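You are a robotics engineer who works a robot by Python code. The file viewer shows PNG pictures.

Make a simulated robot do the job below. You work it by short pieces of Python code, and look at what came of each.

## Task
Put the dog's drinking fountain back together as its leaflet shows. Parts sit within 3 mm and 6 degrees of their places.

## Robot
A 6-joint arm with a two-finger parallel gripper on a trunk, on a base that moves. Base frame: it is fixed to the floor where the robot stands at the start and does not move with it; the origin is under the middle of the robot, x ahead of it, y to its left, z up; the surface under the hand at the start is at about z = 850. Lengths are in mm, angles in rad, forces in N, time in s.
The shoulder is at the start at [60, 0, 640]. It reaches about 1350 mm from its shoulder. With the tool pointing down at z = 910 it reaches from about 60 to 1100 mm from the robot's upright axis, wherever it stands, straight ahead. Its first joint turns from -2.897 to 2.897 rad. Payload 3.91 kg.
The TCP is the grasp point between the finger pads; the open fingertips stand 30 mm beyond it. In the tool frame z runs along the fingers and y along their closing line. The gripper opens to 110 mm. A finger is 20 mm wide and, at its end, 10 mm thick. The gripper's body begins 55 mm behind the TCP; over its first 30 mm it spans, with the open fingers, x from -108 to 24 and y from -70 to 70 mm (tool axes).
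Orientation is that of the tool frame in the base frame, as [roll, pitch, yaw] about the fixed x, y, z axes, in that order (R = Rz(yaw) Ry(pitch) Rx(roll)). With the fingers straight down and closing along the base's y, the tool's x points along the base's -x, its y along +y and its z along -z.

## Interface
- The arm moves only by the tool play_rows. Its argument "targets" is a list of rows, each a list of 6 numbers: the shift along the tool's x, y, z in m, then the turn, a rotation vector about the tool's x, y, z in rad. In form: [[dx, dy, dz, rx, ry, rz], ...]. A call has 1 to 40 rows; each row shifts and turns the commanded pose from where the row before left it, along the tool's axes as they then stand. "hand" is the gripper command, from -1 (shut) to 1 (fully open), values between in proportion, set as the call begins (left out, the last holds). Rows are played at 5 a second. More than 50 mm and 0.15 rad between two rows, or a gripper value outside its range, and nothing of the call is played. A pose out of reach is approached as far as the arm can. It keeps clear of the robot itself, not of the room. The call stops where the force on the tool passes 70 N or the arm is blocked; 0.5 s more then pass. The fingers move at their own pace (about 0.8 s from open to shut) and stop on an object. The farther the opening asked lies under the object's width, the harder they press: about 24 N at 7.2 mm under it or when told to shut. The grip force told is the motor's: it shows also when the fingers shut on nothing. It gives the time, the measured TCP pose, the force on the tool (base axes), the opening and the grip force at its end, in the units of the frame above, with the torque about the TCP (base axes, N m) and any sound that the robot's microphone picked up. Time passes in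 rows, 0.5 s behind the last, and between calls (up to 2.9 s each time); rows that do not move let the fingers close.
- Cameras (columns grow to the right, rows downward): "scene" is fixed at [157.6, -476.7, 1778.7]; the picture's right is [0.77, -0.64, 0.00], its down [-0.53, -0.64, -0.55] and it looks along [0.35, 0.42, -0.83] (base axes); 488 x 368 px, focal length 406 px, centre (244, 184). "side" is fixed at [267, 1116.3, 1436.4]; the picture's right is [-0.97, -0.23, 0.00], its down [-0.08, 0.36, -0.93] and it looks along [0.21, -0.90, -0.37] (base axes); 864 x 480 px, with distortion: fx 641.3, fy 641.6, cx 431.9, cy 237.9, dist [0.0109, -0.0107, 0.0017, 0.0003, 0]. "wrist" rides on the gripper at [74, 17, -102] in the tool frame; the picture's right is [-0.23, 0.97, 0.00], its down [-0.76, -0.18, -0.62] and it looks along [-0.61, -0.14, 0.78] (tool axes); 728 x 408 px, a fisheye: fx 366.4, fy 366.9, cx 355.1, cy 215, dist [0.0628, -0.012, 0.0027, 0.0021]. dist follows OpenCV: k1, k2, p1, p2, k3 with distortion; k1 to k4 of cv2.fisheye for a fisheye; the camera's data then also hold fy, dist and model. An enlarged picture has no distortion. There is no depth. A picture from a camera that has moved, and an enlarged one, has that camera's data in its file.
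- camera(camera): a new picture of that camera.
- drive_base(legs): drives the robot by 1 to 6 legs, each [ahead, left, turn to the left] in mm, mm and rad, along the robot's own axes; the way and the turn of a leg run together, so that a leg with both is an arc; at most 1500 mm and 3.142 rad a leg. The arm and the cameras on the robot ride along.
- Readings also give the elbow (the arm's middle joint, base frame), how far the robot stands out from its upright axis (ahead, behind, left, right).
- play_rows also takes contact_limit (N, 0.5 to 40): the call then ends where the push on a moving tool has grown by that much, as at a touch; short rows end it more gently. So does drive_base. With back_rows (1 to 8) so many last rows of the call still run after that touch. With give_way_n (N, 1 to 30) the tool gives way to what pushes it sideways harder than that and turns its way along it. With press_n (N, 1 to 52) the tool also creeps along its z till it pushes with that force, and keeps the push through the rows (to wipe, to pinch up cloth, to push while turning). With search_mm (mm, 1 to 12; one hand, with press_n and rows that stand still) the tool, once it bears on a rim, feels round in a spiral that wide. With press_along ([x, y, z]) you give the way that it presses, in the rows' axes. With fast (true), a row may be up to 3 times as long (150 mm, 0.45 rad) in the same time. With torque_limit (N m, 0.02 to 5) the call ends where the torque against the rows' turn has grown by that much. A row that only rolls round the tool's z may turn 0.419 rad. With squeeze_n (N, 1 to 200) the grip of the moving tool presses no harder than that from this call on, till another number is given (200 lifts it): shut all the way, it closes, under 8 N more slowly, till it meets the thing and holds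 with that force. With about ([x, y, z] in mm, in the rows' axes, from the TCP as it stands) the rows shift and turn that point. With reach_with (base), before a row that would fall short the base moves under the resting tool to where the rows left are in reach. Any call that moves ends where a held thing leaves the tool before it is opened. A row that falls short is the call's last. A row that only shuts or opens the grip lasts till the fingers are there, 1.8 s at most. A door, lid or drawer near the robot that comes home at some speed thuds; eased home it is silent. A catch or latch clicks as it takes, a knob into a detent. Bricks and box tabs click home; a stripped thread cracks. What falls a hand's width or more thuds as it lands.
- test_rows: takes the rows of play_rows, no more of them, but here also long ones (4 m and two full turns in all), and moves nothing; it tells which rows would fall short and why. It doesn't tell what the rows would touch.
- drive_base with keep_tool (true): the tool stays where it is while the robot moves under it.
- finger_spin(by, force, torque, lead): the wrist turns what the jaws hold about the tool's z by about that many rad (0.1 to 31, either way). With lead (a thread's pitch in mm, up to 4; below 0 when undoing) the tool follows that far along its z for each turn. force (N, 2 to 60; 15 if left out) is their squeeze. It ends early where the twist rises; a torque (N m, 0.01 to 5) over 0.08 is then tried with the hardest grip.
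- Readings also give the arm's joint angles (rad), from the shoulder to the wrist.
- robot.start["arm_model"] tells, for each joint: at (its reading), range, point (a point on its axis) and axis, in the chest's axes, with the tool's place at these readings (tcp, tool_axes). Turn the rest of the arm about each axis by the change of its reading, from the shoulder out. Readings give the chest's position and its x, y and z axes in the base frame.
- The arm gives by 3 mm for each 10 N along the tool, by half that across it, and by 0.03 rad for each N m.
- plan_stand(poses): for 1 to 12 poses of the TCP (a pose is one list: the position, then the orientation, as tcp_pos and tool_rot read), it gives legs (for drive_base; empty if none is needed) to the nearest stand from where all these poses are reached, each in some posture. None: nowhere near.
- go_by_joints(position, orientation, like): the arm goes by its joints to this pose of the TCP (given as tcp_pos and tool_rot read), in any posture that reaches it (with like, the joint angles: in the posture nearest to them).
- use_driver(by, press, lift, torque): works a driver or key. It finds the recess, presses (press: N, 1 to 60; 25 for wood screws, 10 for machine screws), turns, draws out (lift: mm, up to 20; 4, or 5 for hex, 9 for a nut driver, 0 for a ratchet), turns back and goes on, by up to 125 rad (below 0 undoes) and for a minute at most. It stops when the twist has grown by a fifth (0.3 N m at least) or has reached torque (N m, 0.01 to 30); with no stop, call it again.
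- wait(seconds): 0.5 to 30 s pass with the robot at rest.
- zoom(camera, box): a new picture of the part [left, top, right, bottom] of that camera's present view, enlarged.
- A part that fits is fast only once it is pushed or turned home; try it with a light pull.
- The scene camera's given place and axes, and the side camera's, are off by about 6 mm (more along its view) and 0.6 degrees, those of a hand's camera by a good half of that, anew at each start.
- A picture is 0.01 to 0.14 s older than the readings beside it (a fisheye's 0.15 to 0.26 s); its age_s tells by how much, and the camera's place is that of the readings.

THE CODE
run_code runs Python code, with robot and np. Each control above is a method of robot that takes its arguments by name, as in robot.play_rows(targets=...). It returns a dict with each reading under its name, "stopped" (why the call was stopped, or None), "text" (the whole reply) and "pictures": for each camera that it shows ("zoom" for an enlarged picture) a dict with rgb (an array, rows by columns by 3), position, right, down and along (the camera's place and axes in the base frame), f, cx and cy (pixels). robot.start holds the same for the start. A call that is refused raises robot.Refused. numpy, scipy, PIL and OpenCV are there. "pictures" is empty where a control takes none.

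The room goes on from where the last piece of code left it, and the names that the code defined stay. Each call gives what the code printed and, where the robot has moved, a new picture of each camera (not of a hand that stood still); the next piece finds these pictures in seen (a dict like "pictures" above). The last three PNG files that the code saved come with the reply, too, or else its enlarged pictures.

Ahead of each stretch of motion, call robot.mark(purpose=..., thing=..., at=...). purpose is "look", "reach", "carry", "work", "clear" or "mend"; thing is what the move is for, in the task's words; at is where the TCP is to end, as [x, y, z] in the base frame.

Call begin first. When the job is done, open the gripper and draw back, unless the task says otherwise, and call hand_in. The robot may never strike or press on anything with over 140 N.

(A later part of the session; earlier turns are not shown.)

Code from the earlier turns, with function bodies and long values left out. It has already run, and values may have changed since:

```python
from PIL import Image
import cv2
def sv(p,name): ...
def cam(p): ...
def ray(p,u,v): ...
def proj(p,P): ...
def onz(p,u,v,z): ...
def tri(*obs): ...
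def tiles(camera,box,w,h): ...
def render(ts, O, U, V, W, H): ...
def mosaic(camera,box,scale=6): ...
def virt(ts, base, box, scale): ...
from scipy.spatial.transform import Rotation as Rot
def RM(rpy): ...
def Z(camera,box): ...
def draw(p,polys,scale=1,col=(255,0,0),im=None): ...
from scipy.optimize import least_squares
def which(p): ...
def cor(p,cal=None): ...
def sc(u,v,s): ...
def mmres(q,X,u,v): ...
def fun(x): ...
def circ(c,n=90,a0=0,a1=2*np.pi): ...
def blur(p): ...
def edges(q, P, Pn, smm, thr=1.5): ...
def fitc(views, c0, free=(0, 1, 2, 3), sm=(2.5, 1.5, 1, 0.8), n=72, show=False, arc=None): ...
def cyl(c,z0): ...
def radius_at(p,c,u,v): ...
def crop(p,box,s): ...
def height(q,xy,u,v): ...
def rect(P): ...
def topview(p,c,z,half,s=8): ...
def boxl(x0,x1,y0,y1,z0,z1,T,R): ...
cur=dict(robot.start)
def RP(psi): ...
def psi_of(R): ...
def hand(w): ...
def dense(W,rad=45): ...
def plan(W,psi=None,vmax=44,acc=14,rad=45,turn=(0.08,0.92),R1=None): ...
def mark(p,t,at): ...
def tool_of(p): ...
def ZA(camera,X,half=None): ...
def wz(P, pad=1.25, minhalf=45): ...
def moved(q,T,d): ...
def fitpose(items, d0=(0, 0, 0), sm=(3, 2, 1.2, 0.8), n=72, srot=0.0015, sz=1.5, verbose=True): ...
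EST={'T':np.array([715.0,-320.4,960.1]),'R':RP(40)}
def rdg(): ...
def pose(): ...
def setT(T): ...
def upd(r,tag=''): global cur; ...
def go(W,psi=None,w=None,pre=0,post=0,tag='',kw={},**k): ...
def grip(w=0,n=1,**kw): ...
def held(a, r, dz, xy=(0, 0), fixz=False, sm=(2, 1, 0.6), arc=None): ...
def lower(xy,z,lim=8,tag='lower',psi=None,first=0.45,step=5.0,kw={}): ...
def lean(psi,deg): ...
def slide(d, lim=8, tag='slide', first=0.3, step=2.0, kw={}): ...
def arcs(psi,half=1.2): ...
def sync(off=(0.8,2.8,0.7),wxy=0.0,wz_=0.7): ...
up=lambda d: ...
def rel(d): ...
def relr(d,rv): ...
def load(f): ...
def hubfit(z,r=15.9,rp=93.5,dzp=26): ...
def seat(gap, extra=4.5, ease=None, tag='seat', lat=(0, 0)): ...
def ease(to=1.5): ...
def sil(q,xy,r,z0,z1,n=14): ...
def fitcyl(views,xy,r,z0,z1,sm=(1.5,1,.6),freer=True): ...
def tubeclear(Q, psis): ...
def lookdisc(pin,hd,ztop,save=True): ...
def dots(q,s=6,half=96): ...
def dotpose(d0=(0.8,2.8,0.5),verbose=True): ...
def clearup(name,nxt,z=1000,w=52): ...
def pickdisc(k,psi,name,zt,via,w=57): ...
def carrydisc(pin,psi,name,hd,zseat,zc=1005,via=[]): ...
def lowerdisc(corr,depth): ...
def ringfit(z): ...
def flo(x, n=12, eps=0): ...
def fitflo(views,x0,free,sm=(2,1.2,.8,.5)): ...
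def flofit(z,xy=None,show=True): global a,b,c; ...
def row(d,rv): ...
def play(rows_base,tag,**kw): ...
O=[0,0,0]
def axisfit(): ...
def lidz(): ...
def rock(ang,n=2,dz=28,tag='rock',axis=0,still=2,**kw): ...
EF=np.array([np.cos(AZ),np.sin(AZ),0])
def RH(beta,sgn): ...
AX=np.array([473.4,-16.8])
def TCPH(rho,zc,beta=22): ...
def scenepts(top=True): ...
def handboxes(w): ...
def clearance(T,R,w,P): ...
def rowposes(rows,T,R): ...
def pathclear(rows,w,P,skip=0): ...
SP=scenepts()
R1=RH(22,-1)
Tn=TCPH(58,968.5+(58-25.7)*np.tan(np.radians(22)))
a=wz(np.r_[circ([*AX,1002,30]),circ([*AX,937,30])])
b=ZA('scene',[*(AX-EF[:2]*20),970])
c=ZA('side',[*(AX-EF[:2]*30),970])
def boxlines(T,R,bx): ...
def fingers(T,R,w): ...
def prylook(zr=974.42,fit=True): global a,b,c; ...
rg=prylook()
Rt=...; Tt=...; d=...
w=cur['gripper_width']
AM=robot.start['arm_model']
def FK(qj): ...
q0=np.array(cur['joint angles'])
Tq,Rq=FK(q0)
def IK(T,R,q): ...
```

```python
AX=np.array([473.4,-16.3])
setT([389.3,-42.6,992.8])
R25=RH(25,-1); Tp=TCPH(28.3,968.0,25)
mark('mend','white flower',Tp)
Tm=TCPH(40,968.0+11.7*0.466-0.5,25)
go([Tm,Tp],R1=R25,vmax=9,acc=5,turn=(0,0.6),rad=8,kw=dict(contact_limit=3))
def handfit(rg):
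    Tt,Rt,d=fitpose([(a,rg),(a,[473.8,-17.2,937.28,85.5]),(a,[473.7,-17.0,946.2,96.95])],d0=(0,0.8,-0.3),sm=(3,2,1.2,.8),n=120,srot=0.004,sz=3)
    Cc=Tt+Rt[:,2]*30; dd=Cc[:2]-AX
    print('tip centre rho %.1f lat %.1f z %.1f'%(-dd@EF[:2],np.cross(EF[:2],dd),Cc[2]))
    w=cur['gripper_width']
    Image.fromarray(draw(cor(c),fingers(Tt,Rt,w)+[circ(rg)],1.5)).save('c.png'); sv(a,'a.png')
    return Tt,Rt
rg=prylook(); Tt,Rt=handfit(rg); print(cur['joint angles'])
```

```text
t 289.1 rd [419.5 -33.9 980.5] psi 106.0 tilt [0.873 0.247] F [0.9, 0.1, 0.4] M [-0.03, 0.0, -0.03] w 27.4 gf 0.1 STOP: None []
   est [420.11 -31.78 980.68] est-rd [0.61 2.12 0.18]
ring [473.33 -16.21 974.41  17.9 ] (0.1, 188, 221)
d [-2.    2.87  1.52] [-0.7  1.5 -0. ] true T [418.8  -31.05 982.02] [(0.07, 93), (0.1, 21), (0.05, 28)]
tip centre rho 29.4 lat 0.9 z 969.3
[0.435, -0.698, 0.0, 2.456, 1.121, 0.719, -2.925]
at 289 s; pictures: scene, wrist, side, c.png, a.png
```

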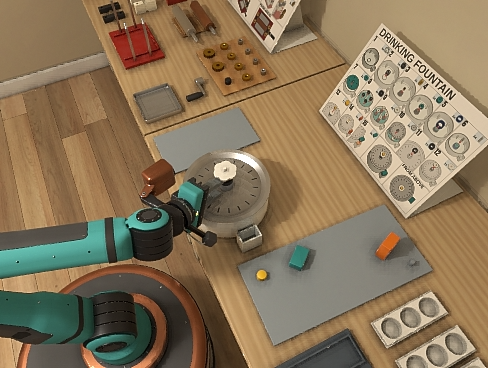

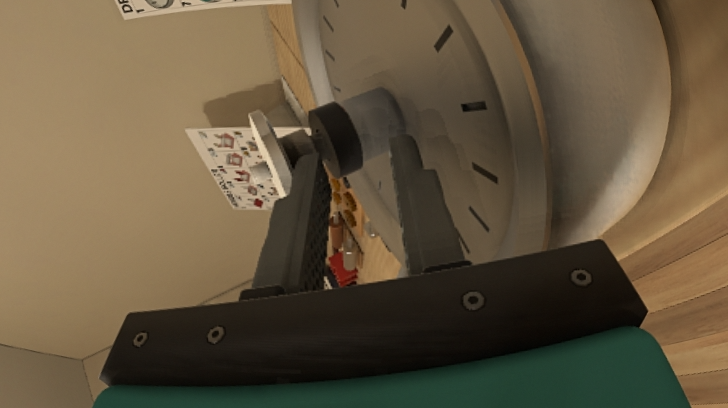

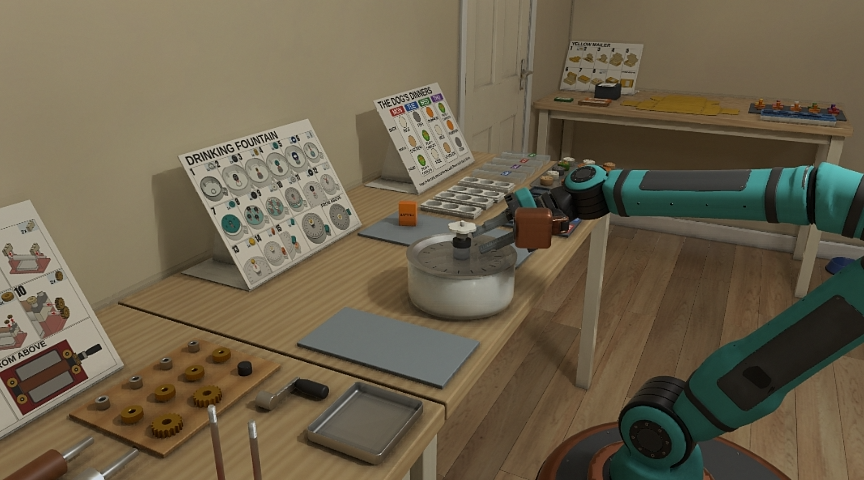

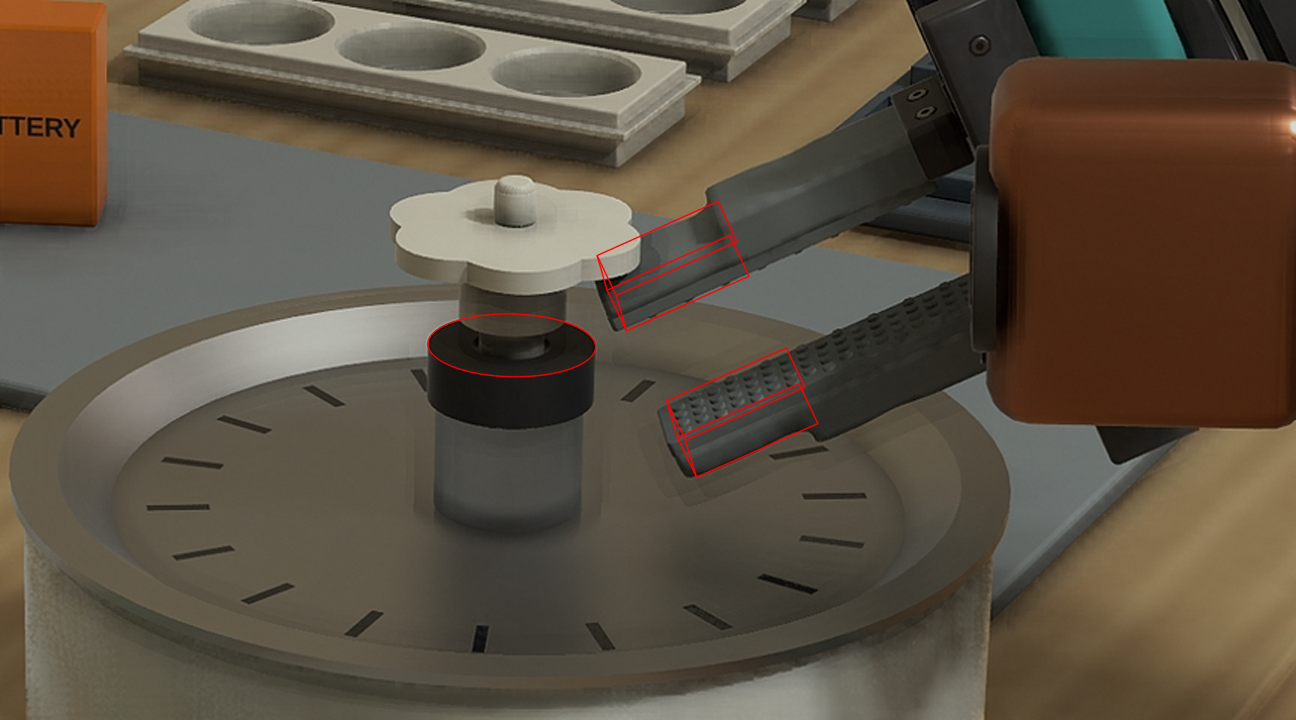

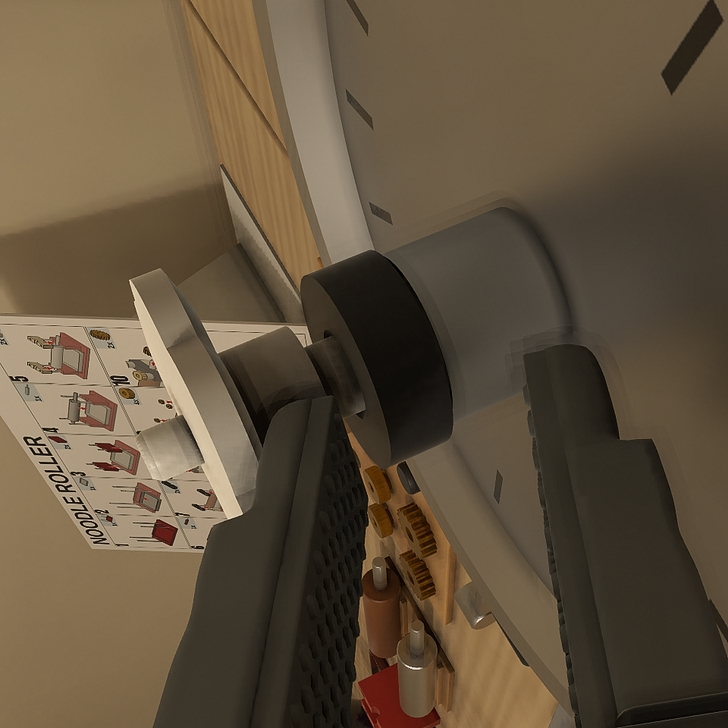

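```python
def spread(w,d=(0,0,0),n=3,tag='spread'):
    r=play([(np.array(d,float),O)]+[(O,O)]*(n-1),tag,hand=hand(w)); return r
def stackfit(zr):
    rg=prylook(zr)
    hb,e=fitcyl([b,c],AX,15.85,942,957,sm=(2,1,.6),freer=False); print('hub',hb.round(2),e)
    p,e=fitc([b,c],[473.8,-17.2,937.3,85.5],free=(0,1,2),sm=(3,2,1,.6),n=160); print('dish',p.round(2),e)
    sv(a,'a.png'); Image.fromarray(draw(cor(c),[circ(rg),circ(p,200)],1.5)).save('c.png'); Image.fromarray(cv2.resize(b['rgb'].astype(np.uint8),None,fx=2,fy=2,interpolation=cv2.INTER_CUBIC)).save('b.png')
    return rg
r=spread(45,EF*0.8+[0,0,-1.5])
rg=stackfit(978)
```

```text
spread t 289.8 rd [421.8 -33.3 979.5] psi 106.0 tilt [0.872 0.247] F [-0.4, 0.2, 1.2] M [0.01, 0.05, 0.01] w 43.3 gf 0.0 STOP: None ['mean force: [-0.37, 0.0, 0.64]']
ring [476.1  -15.83 978.36  17.9 ] (0.31, 144, 225)
hub [474.65 -16.52  15.85] (0.06, 51)
dish [474.76 -16.58 937.36  85.5 ] (0.15, 178, 210)
at 290 s; pictures: scene, wrist, side, a.png, c.png, b.png
```

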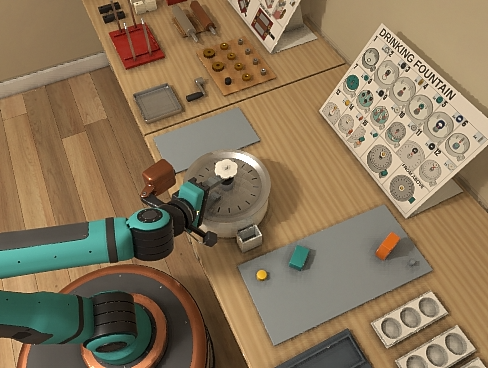

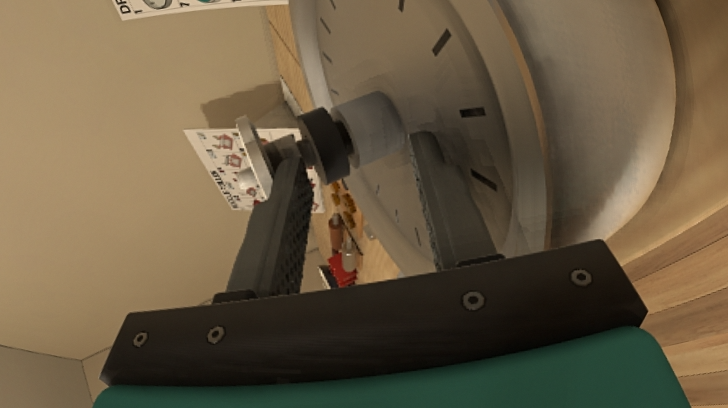

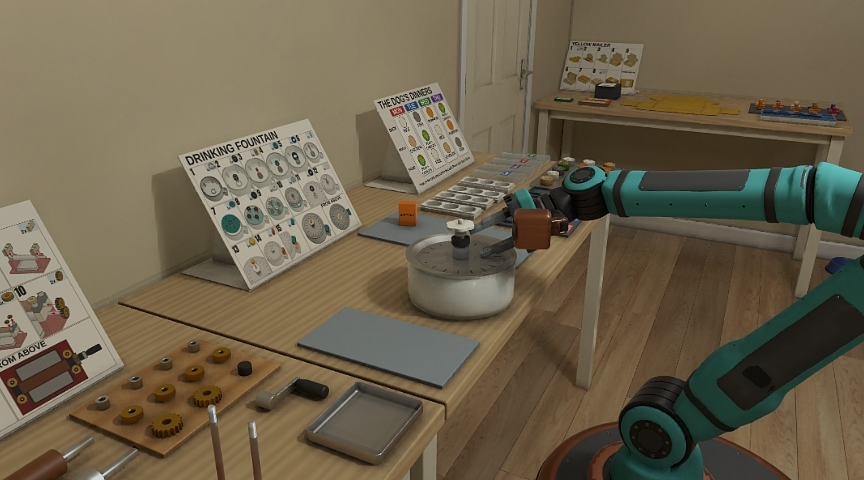

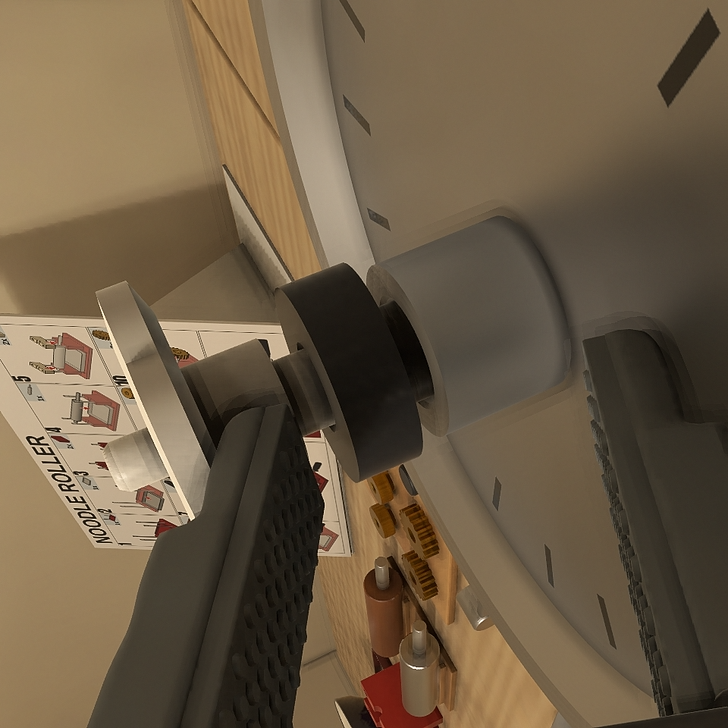

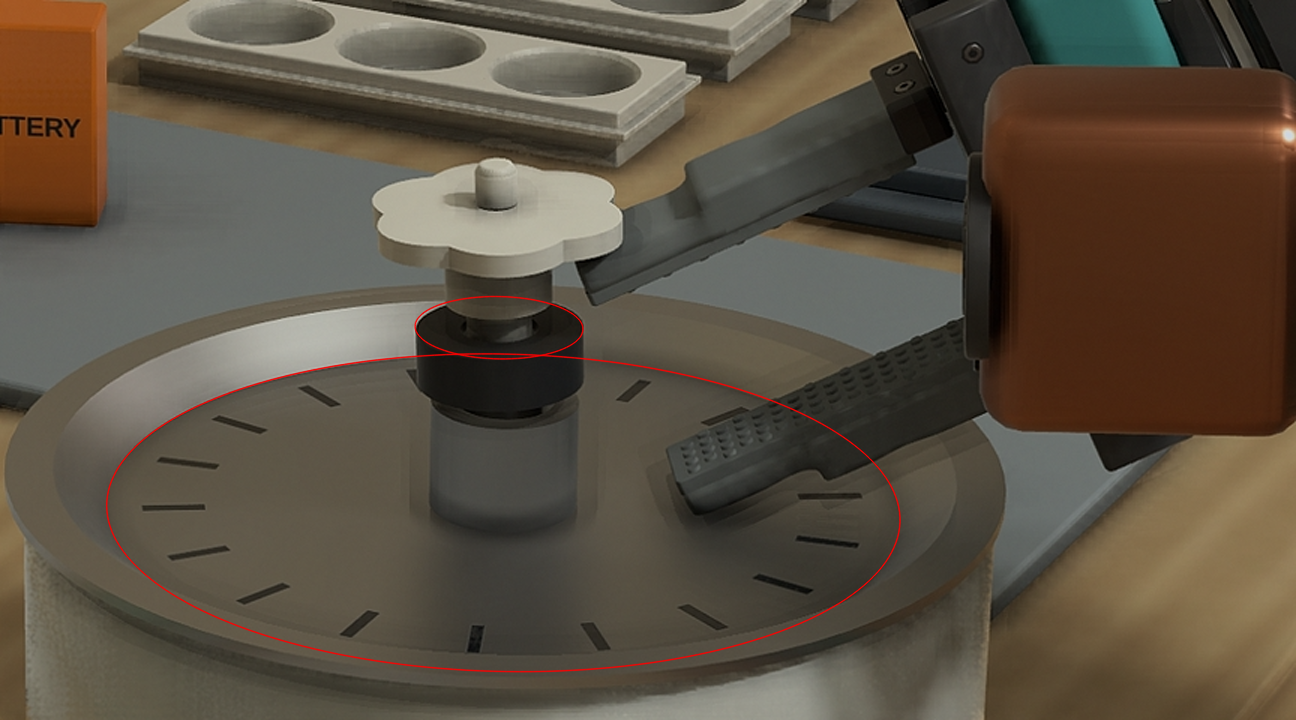

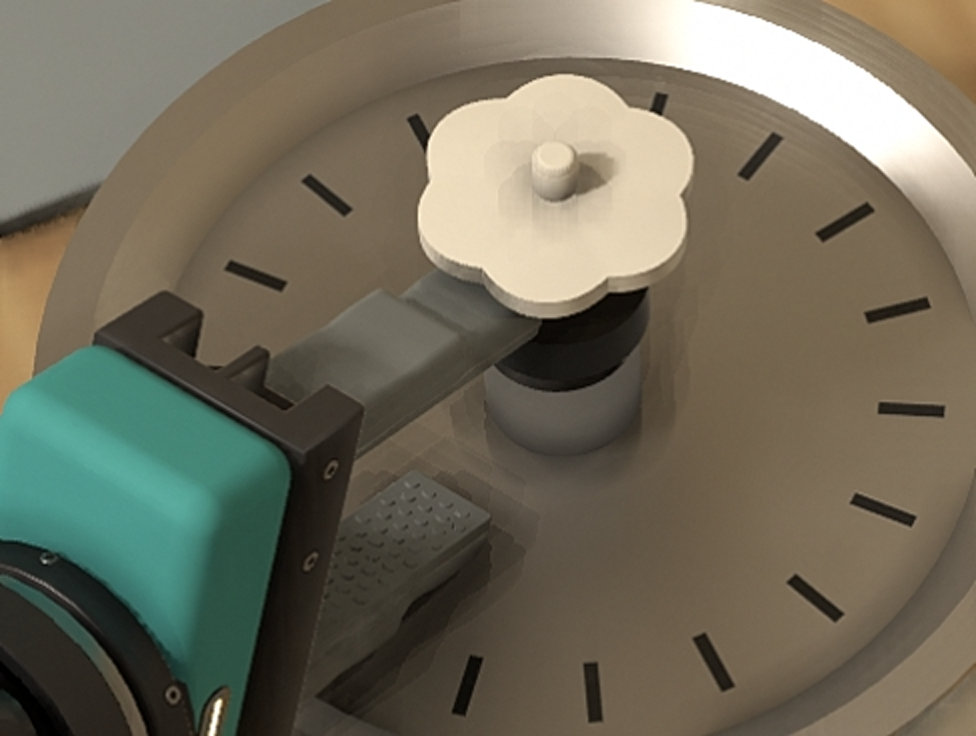

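```python
r=spread(48.5)
rg=stackfit(978.6)
```

```text
spread t 290.8 rd [422.2 -32.8 980.1] psi 105.9 tilt [0.875 0.246] F [2.0, -1.1, 7.3] M [-0.02, -0.18, -0.03] w 47.2 gf 0.1 STOP: None ['mean force: [1.72, -1.02, 5.17]', 'heard: pop, pop']
ring [476.63 -15.61 977.83  17.9 ] (0.31, 127, 209)
hub [474.45 -16.67  15.85] (0.05, 52)
dish [474.5  -16.68 937.35  85.5 ] (0.14, 179, 211)
at 291 s; pictures: scene, wrist, side, a.png, c.png, b.png
```

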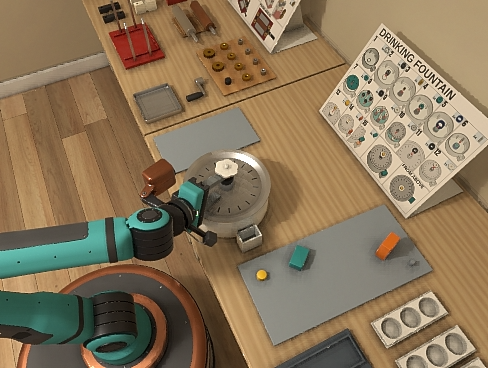

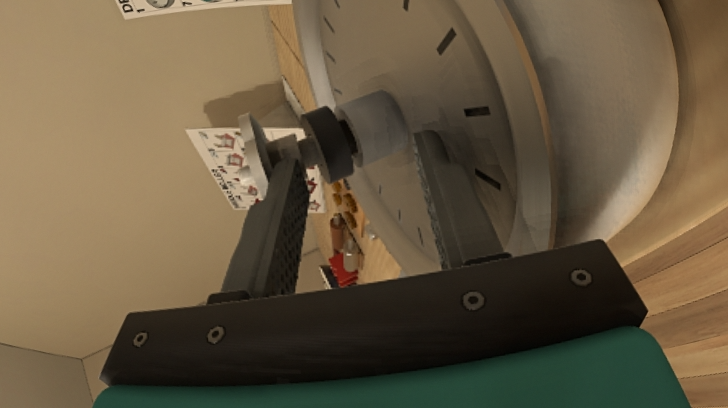

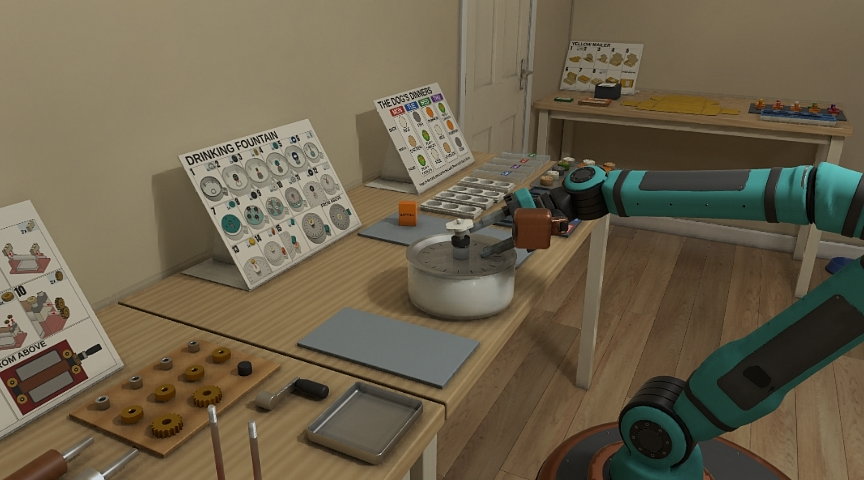

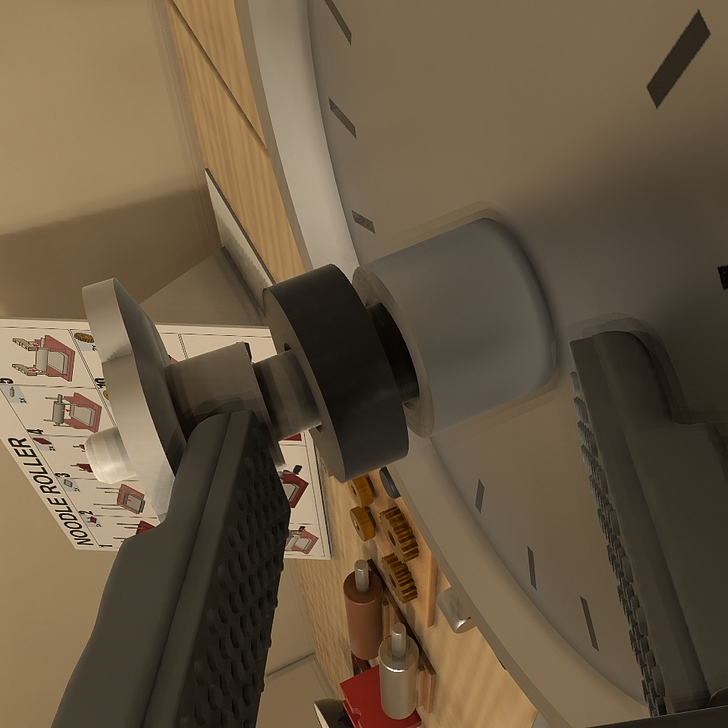

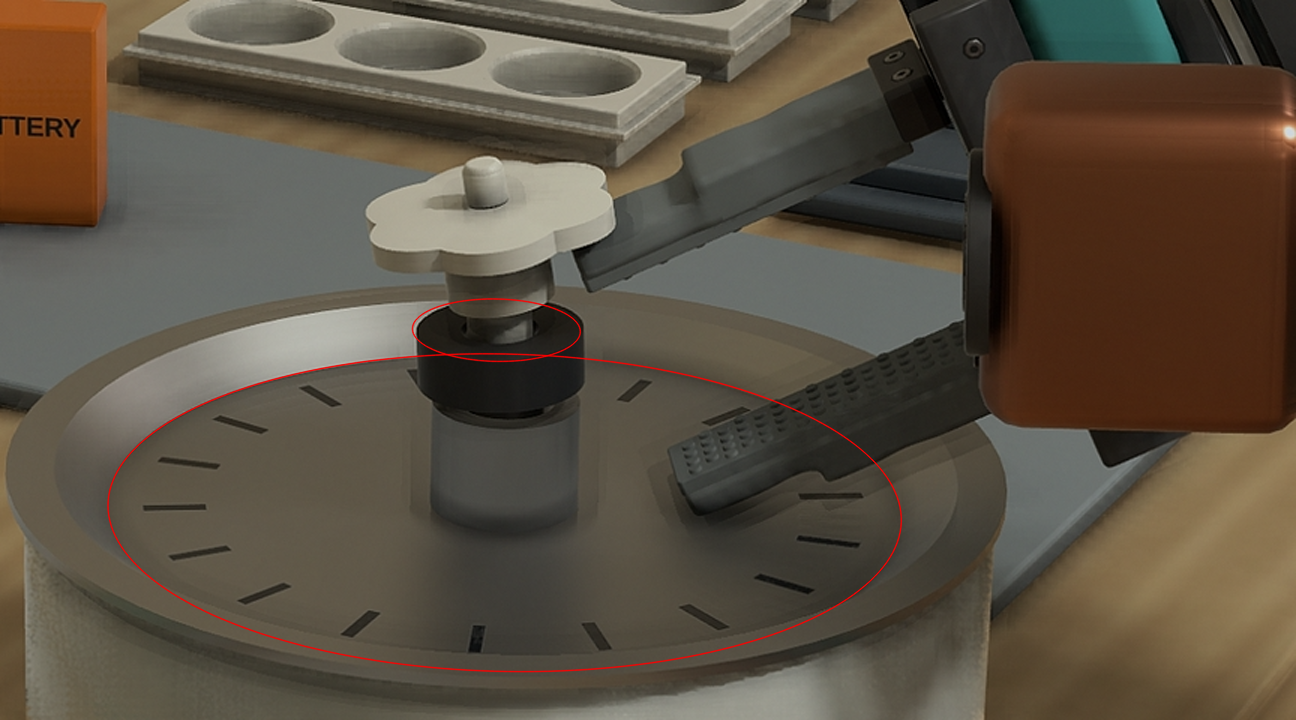

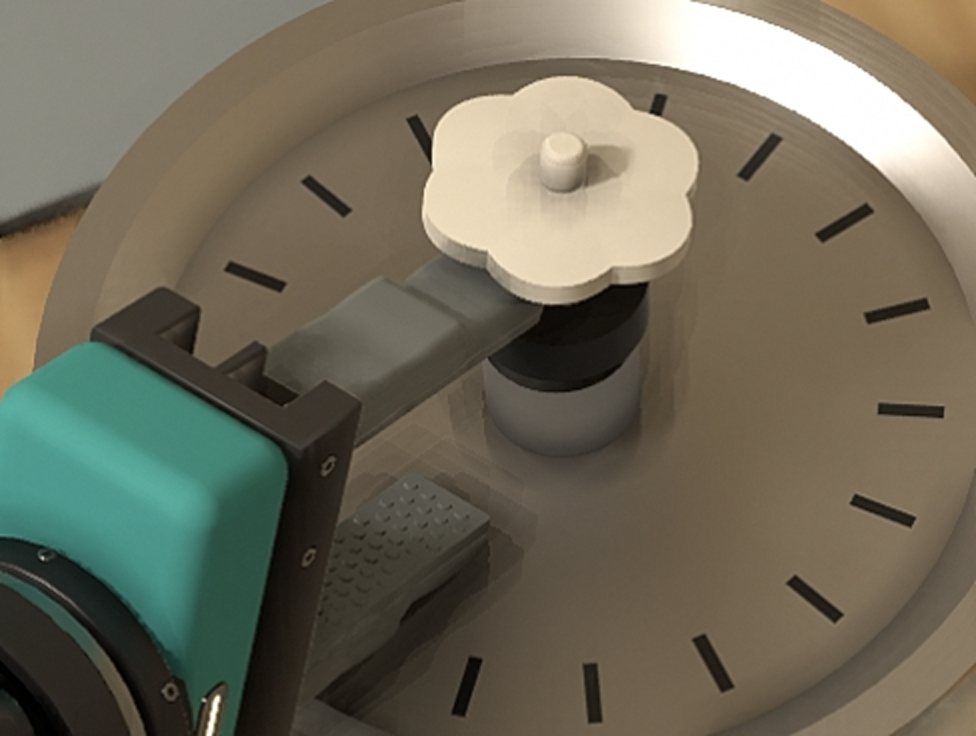

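```python
Tn=TCPH(58,968.0+(58-28.3)*0.466,25)
mark('mend','white flower',Tn)
go([Tn],w=25,pre=3,post=1)
rg=stackfit(974.5)
xf,e=fitflo([b,c],[*AX,1002,106.2,14.5,13.45],(0,1,2,3),sm=(2,1.2,.8,.5)); print('flower',xf.round(2),e)
```

```text
t 292.7 rd [391.4 -42.  993.7] psi 106.1 tilt [0.872 0.25 ] F [0.7, 0.6, 0.2] M [-0.03, 0.05, 0.01] w 25.1 gf 0.0 STOP: None []
   est [391.59 -40.07 994.52] est-rd [0.19 1.93 0.82]
ring [473.54 -16.74 974.35  17.9 ] (0.08, 191, 219)
hub [474.09 -14.84  15.85] (0.1, 57)
dish [474.53 -16.65 937.33  85.5 ] (0.12, 196, 234)
flower [ 473.27  -16.84 1001.66  105.21   14.5    13.45] (0.12, 132, 142)
at 293 s; pictures: scene, wrist, side, a.png, c.png, b.png
```

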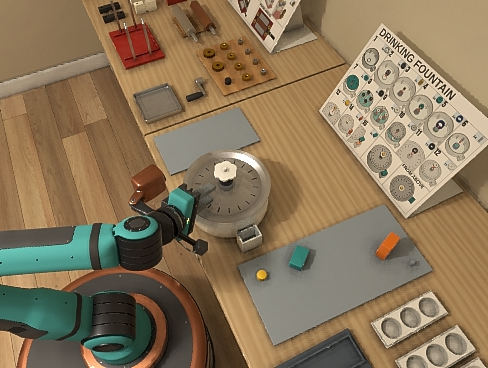

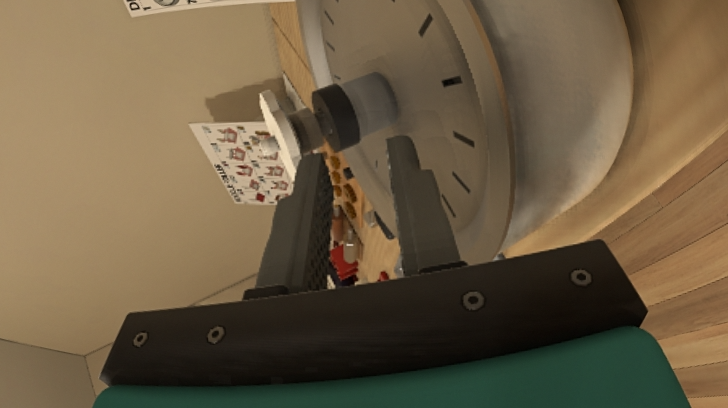

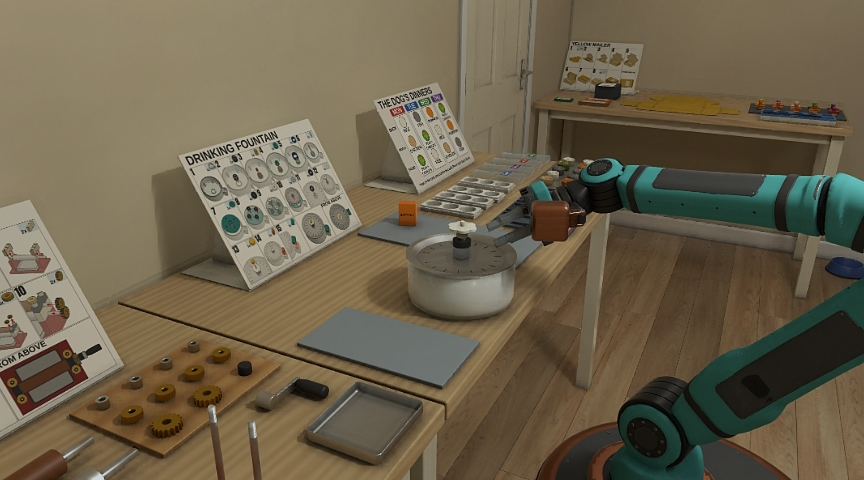

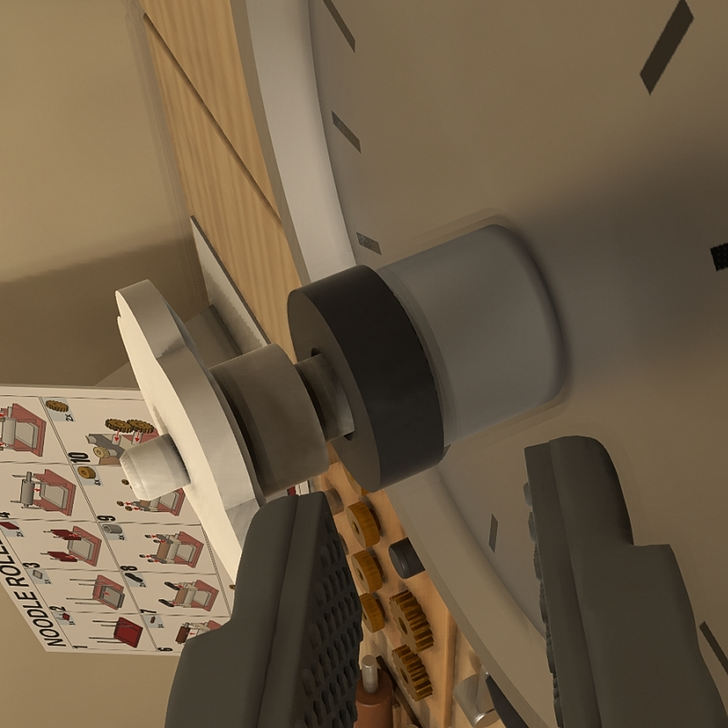

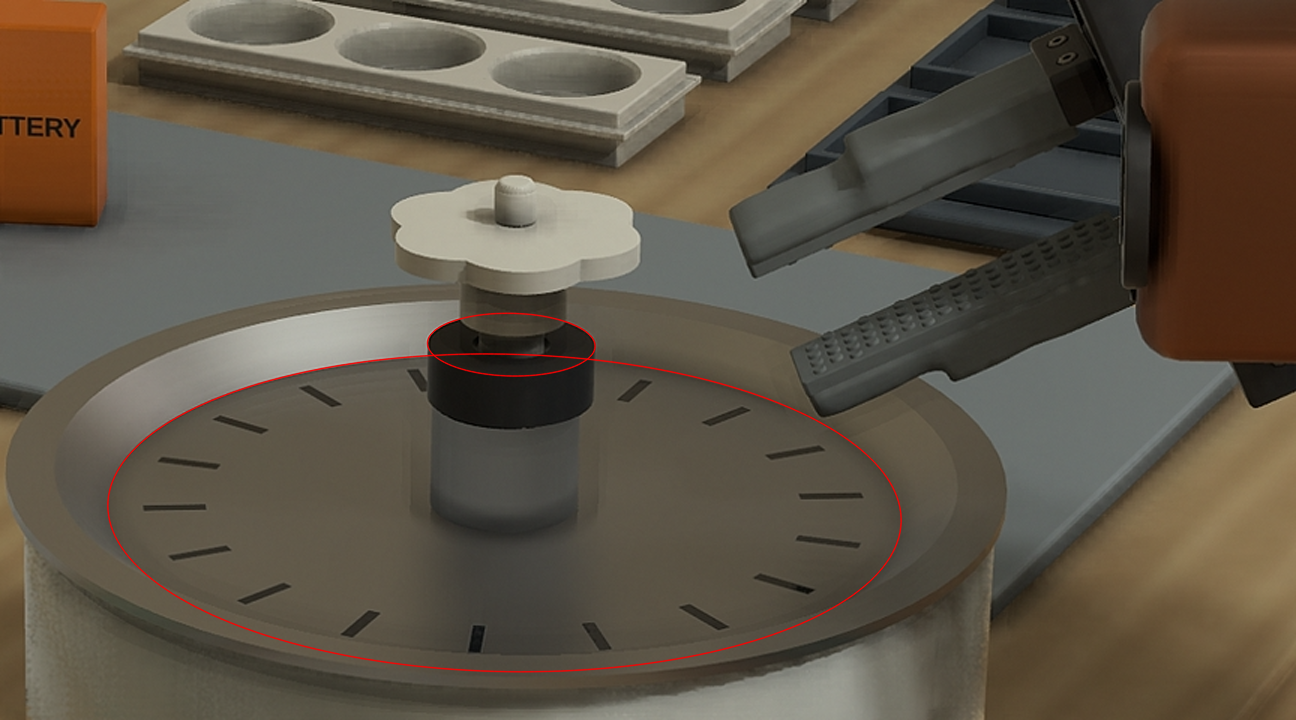

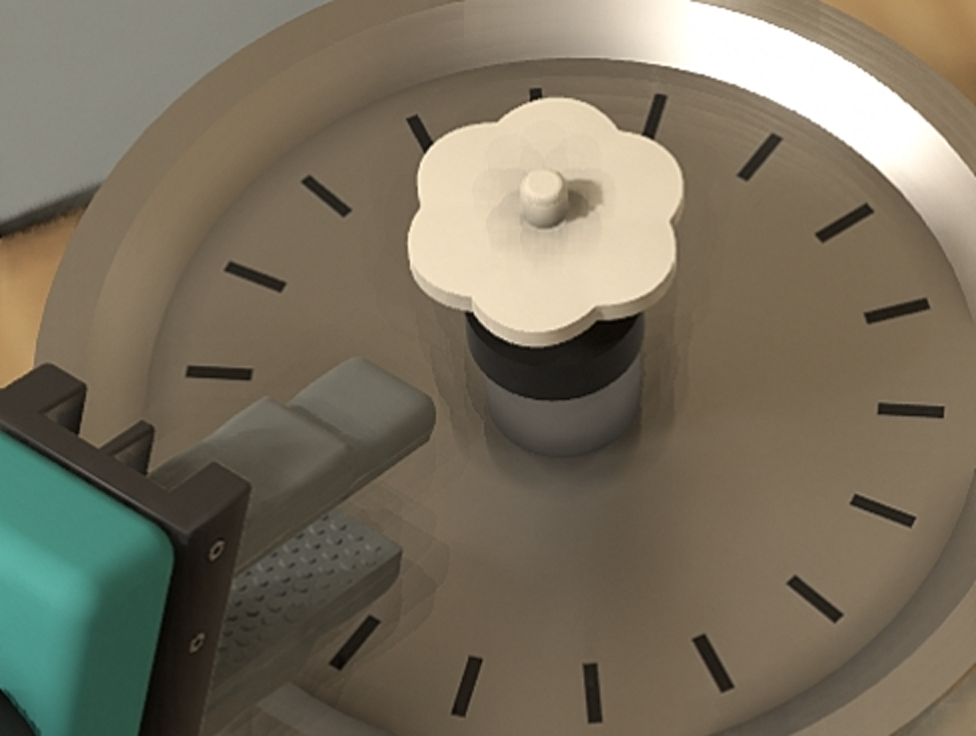

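```python
AX=np.array([473.4,-16.8])
T0=EST['T'].copy()
W=[T0+[0,0,35]-EF*12,np.r_[AX,1078]-EF*55,[*AX,1066],[*AX,1022]]
rows,Q=plan(W,psi=16.0,turn=(0.12,0.82)); print(len(rows),pathclear(rows,72,SP,skip=3))
t=robot.test_rows(targets=rows); print(t['text'])
cl=[min(clearance(T,R,72,SP).values()) for T,R in rowposes(rows,*pose())]; print(np.round(cl,1))
cl=[min(clearance(T,R,25,SP).values()) for T,R in rowposes(rows,*pose())]; print(np.round(cl,1))
```

```text
25 {'tipA': np.float64(8.0), 'tipB': np.float64(8.1), 'finA': np.float64(11.3), 'finB': np.float64(19.7), 'body': np.float64(61.5), 'housing': np.float64(57.5), 'cam': np.float64(95.5), 'wrist': np.float64(138.7)}
every row is in reach
[ 2.5  4.   6.6  9.  11.9 15.4 22.1 30.8 40.5 48.5 44.1 40.9 38.4 35.7 32.1 27.6 22.2 16.6 11.9  8.9  8.   8.   8.   8.   8. ]
[20.1 21.  22.6 24.5 27.  29.7 32.6 35.3 38.1 38.9 38.7 38.8 38.2 36.4 32.6 26.1 18.7 11.8  7.5  4.8  0.   0.   0.   0.   0. ]
at 293 s; pictures: scene, wrist, side
```

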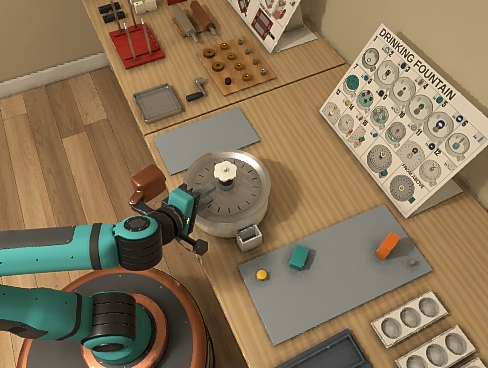

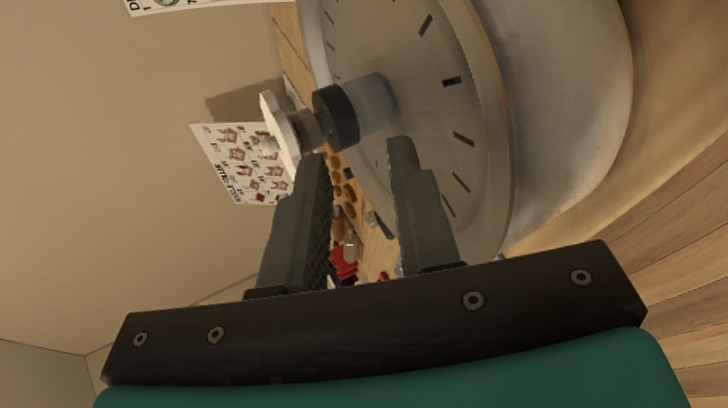

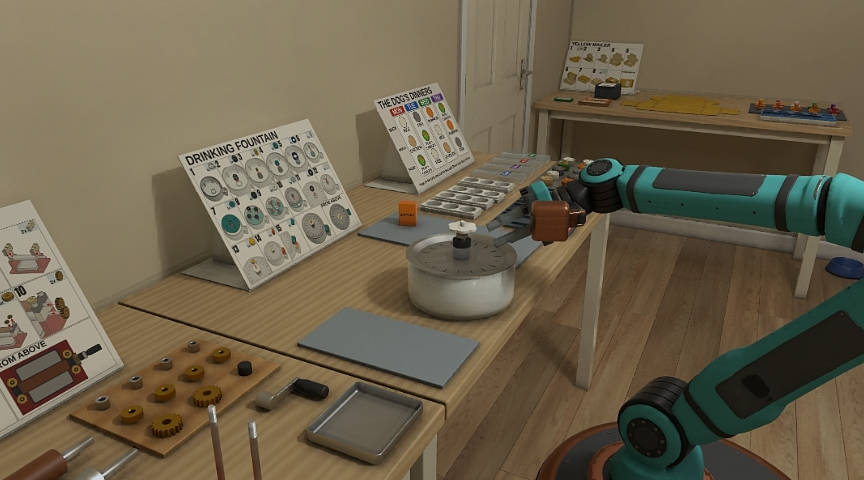

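```python
mark('mend','white flower',[*AX,1022])
W=[T0+[0,0,35]-EF*12,np.r_[AX,1080]-EF*55,[*AX,1058]]
go(W,psi=16.0,turn=(0.12,0.95),w=54)
a=wz(circ([*AX,1002,32])); T,R=tool_of(a)
x,e=fitflo([a],[*(T+R@[0,0,56]),106,14.358,13.239],(0,1,2,3),sm=(3,2,1.2,.8,.5)); f_=R.T@(x[:3]-T); print(x.round(2),e,f_.round(2))
if e[0]<0.2 and np.abs(f_[:2]).max()<5:
    setT([*(np.array([473.27,-16.84])-(R@f_)[:2]),1001.7+f_[2]-0.8])
    go([[473.3,-16.8,1040],[473.3,-16.8,1021.5]],w=72,post=1)
    a=wz(circ([*AX,1002,32])); T,R=tool_of(a)
    x,e=fitflo([a],[*(T+R@[0,0,20.5]),106,14.358,13.239],(0,1,2,3)); f_=R.T@(x[:3]-T); print(x.round(2),e,f_.round(2))
```

```text
t 298.4 rd [ 474.5  -18.8 1056.8] psi 15.9 tilt [-0.001  0.001] F [-0.1, 0.4, -1.0] M [-0.05, 0.01, 0.01] w 53.9 gf 0.0 STOP: None []
   est [ 473.4  -16.8 1058. ] est-rd [-1.1  2.   1.2]
[ 469.62  -18.88 1005.1   106.74   14.36   13.24] (0.18, 46, 61) [ 4.53  0.35 52.9 ]
 t 299.6 rd [ 468.7  -18.8 1024.2] psi 15.9 tilt [-0.001  0.001] F [-0.1, -0.1, 1.0] M [-0.02, 0.01, 0.01] w 72.0 gf 0.0 STOP: None []
   est [ 473.3  -16.8 1021.5] est-rd [ 4.6  2.  -2.7]
[ 470.87  -19.33 1001.94  105.63   14.36   13.24] (0.04, 68, 69) [-2.39 -1.03 23.7 ]
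at 300 s; pictures: scene, wrist, side, 733_zoom.png, 736_zoom.png
```

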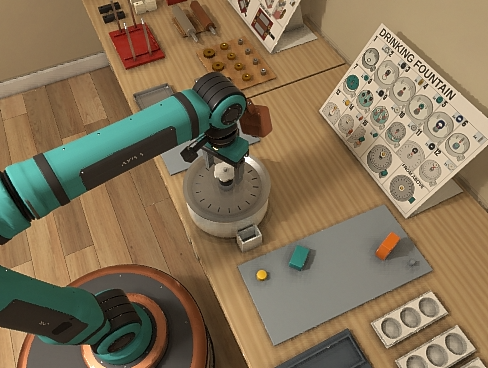

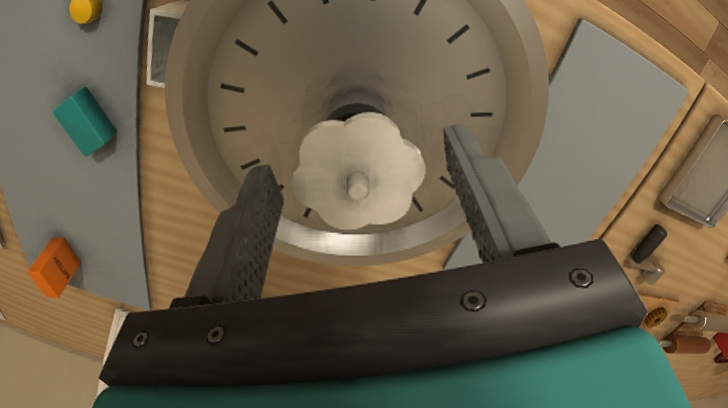

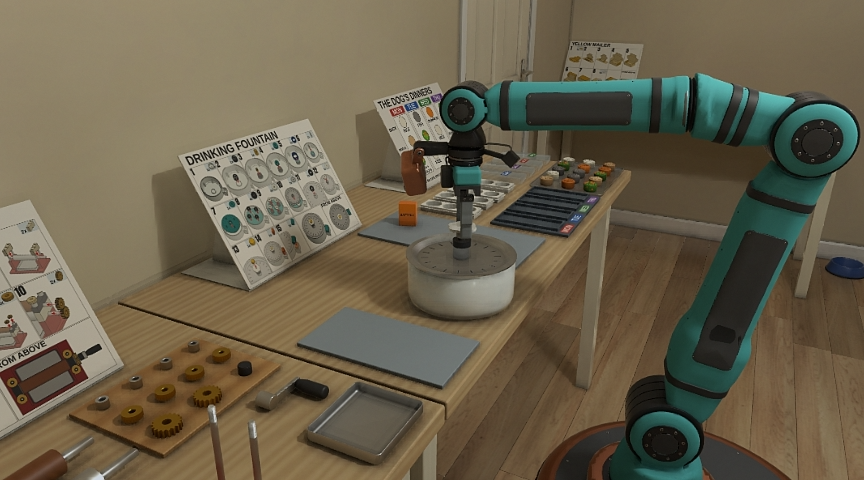

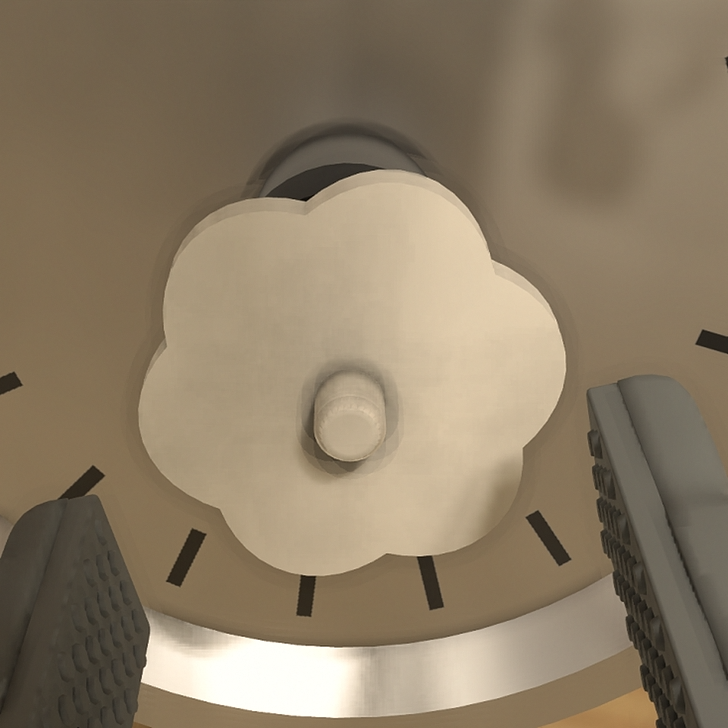

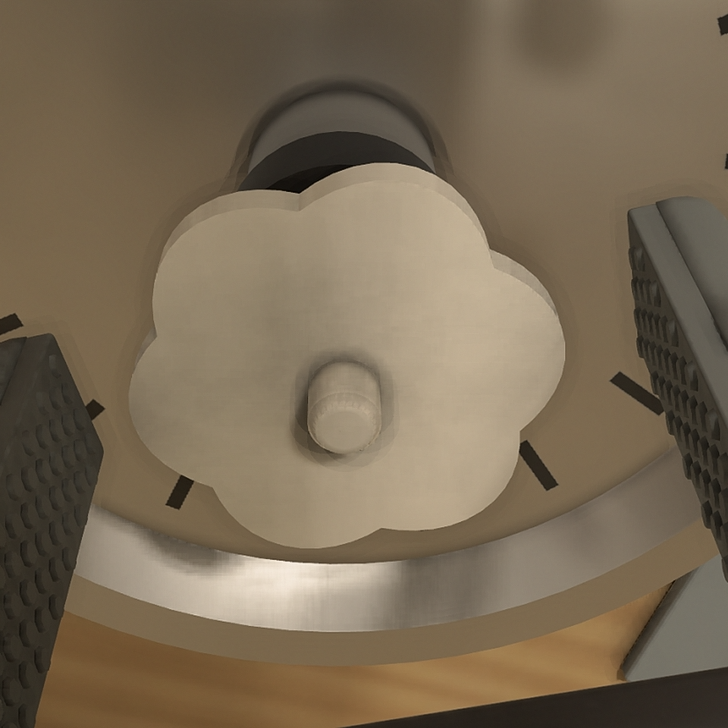

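```python
setT([*(np.array([473.27,-16.84])-(R@f_)[:2]),1001.7+f_[2]-0.7]); print(EST['T'])
d=np.array([473.27,-16.84,1021.7])-EST['T']
play([(d,O)],'centre',hand=hand(63)); grip(0)
PK_FL=np.array([462.,180.])
mark('mend','white flower',[*PK_FL,899.2])
go([[473.3,-16.8,1048]],vmax=14,acc=8)
b=ZA('scene',[*AX,990]); c=ZA('side',[*AX,990]); sv(c,'c.png')
rg,e=fitc([b,c],[*AX,974.4,17.9],free=(0,1,2),sm=(2,1.2,1,.6,.4),n=140); print('ring',rg.round(2),e)
a=wz(circ([*AX,1028,32])); T,R=tool_of(a)
x,e2=fitflo([a],[*(T+R@[0,0,20.7]),106,14.358,13.239],(0,1,2,3)); fo=R.T@(x[:3]-T); print(x.round(2),e2,fo.round(2))
if abs(rg[2]-974.4)<0.6 and e[0]<0.15:
    zs=878.8+fo[2]-0.7+0.3
    go([[472,20,1054],[*PK_FL-[0,15],1030],[*PK_FL,960],[*PK_FL,zs+3]],rad=50)
    r=slide([0,0,-5],lim=2.0)
```

```text
[ 470.739  -16.542 1024.7  ]
centre t 300.4 rd [ 472.2  -19.5 1021.3] psi 15.9 tilt [-0.003  0.001] F [-0.1, -0.8, 1.0] M [0.0, -0.03, 0.0] w 63.3 gf 0.0 STOP: None []
grip t 301.5 rd [ 472.2  -19.8 1021.8] psi 15.9 tilt [-0.005  0.003] F [0.3, 0.5, -1.0] M [0.0, 0.0, -0.02] w 51.4 gf 23.6 STOP: None ['mean force: [-0.12, -0.09, 0.26]']
 t 302.8 rd [ 472.6  -19.6 1047. ] psi 15.9 tilt [-0.005  0.003] F [0.0, 1.0, -0.3] M [0.04, -0.02, 0.02] w 51.4 gf 23.9 STOP: None []
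   est [ 473.3  -16.8 1048. ] est-rd [0.7 2.8 1. ]
ring [473.75 -17.07 974.21  17.9 ] (0.06, 210, 227)
[ 472.15  -19.03 1027.27  105.65   14.36   13.24] (0.05, 57, 65) [-0.23 -0.06 20.71]
 t 305.5 rd [460.8 177.  903.8] psi 15.9 tilt [ 0.    -0.002] F [0.3, 0.7, 0.0] M [0.01, 0.05, -0.02] w 51.4 gf 23.8 STOP: None []
   est [462.   180.   902.11] est-rd [ 1.2   3.   -1.69]
slide t 306.7 rd [460.4 177.9 898.6] psi 15.9 tilt [ 0.002 -0.   ] F [-0.6, 0.3, 0.7] M [0.02, 0.03, 0.01] w 51.4 gf 24.0 STOP: None []
   est [462.   180.   897.11]
at 307 s; pictures: scene, wrist, side, c.png
```

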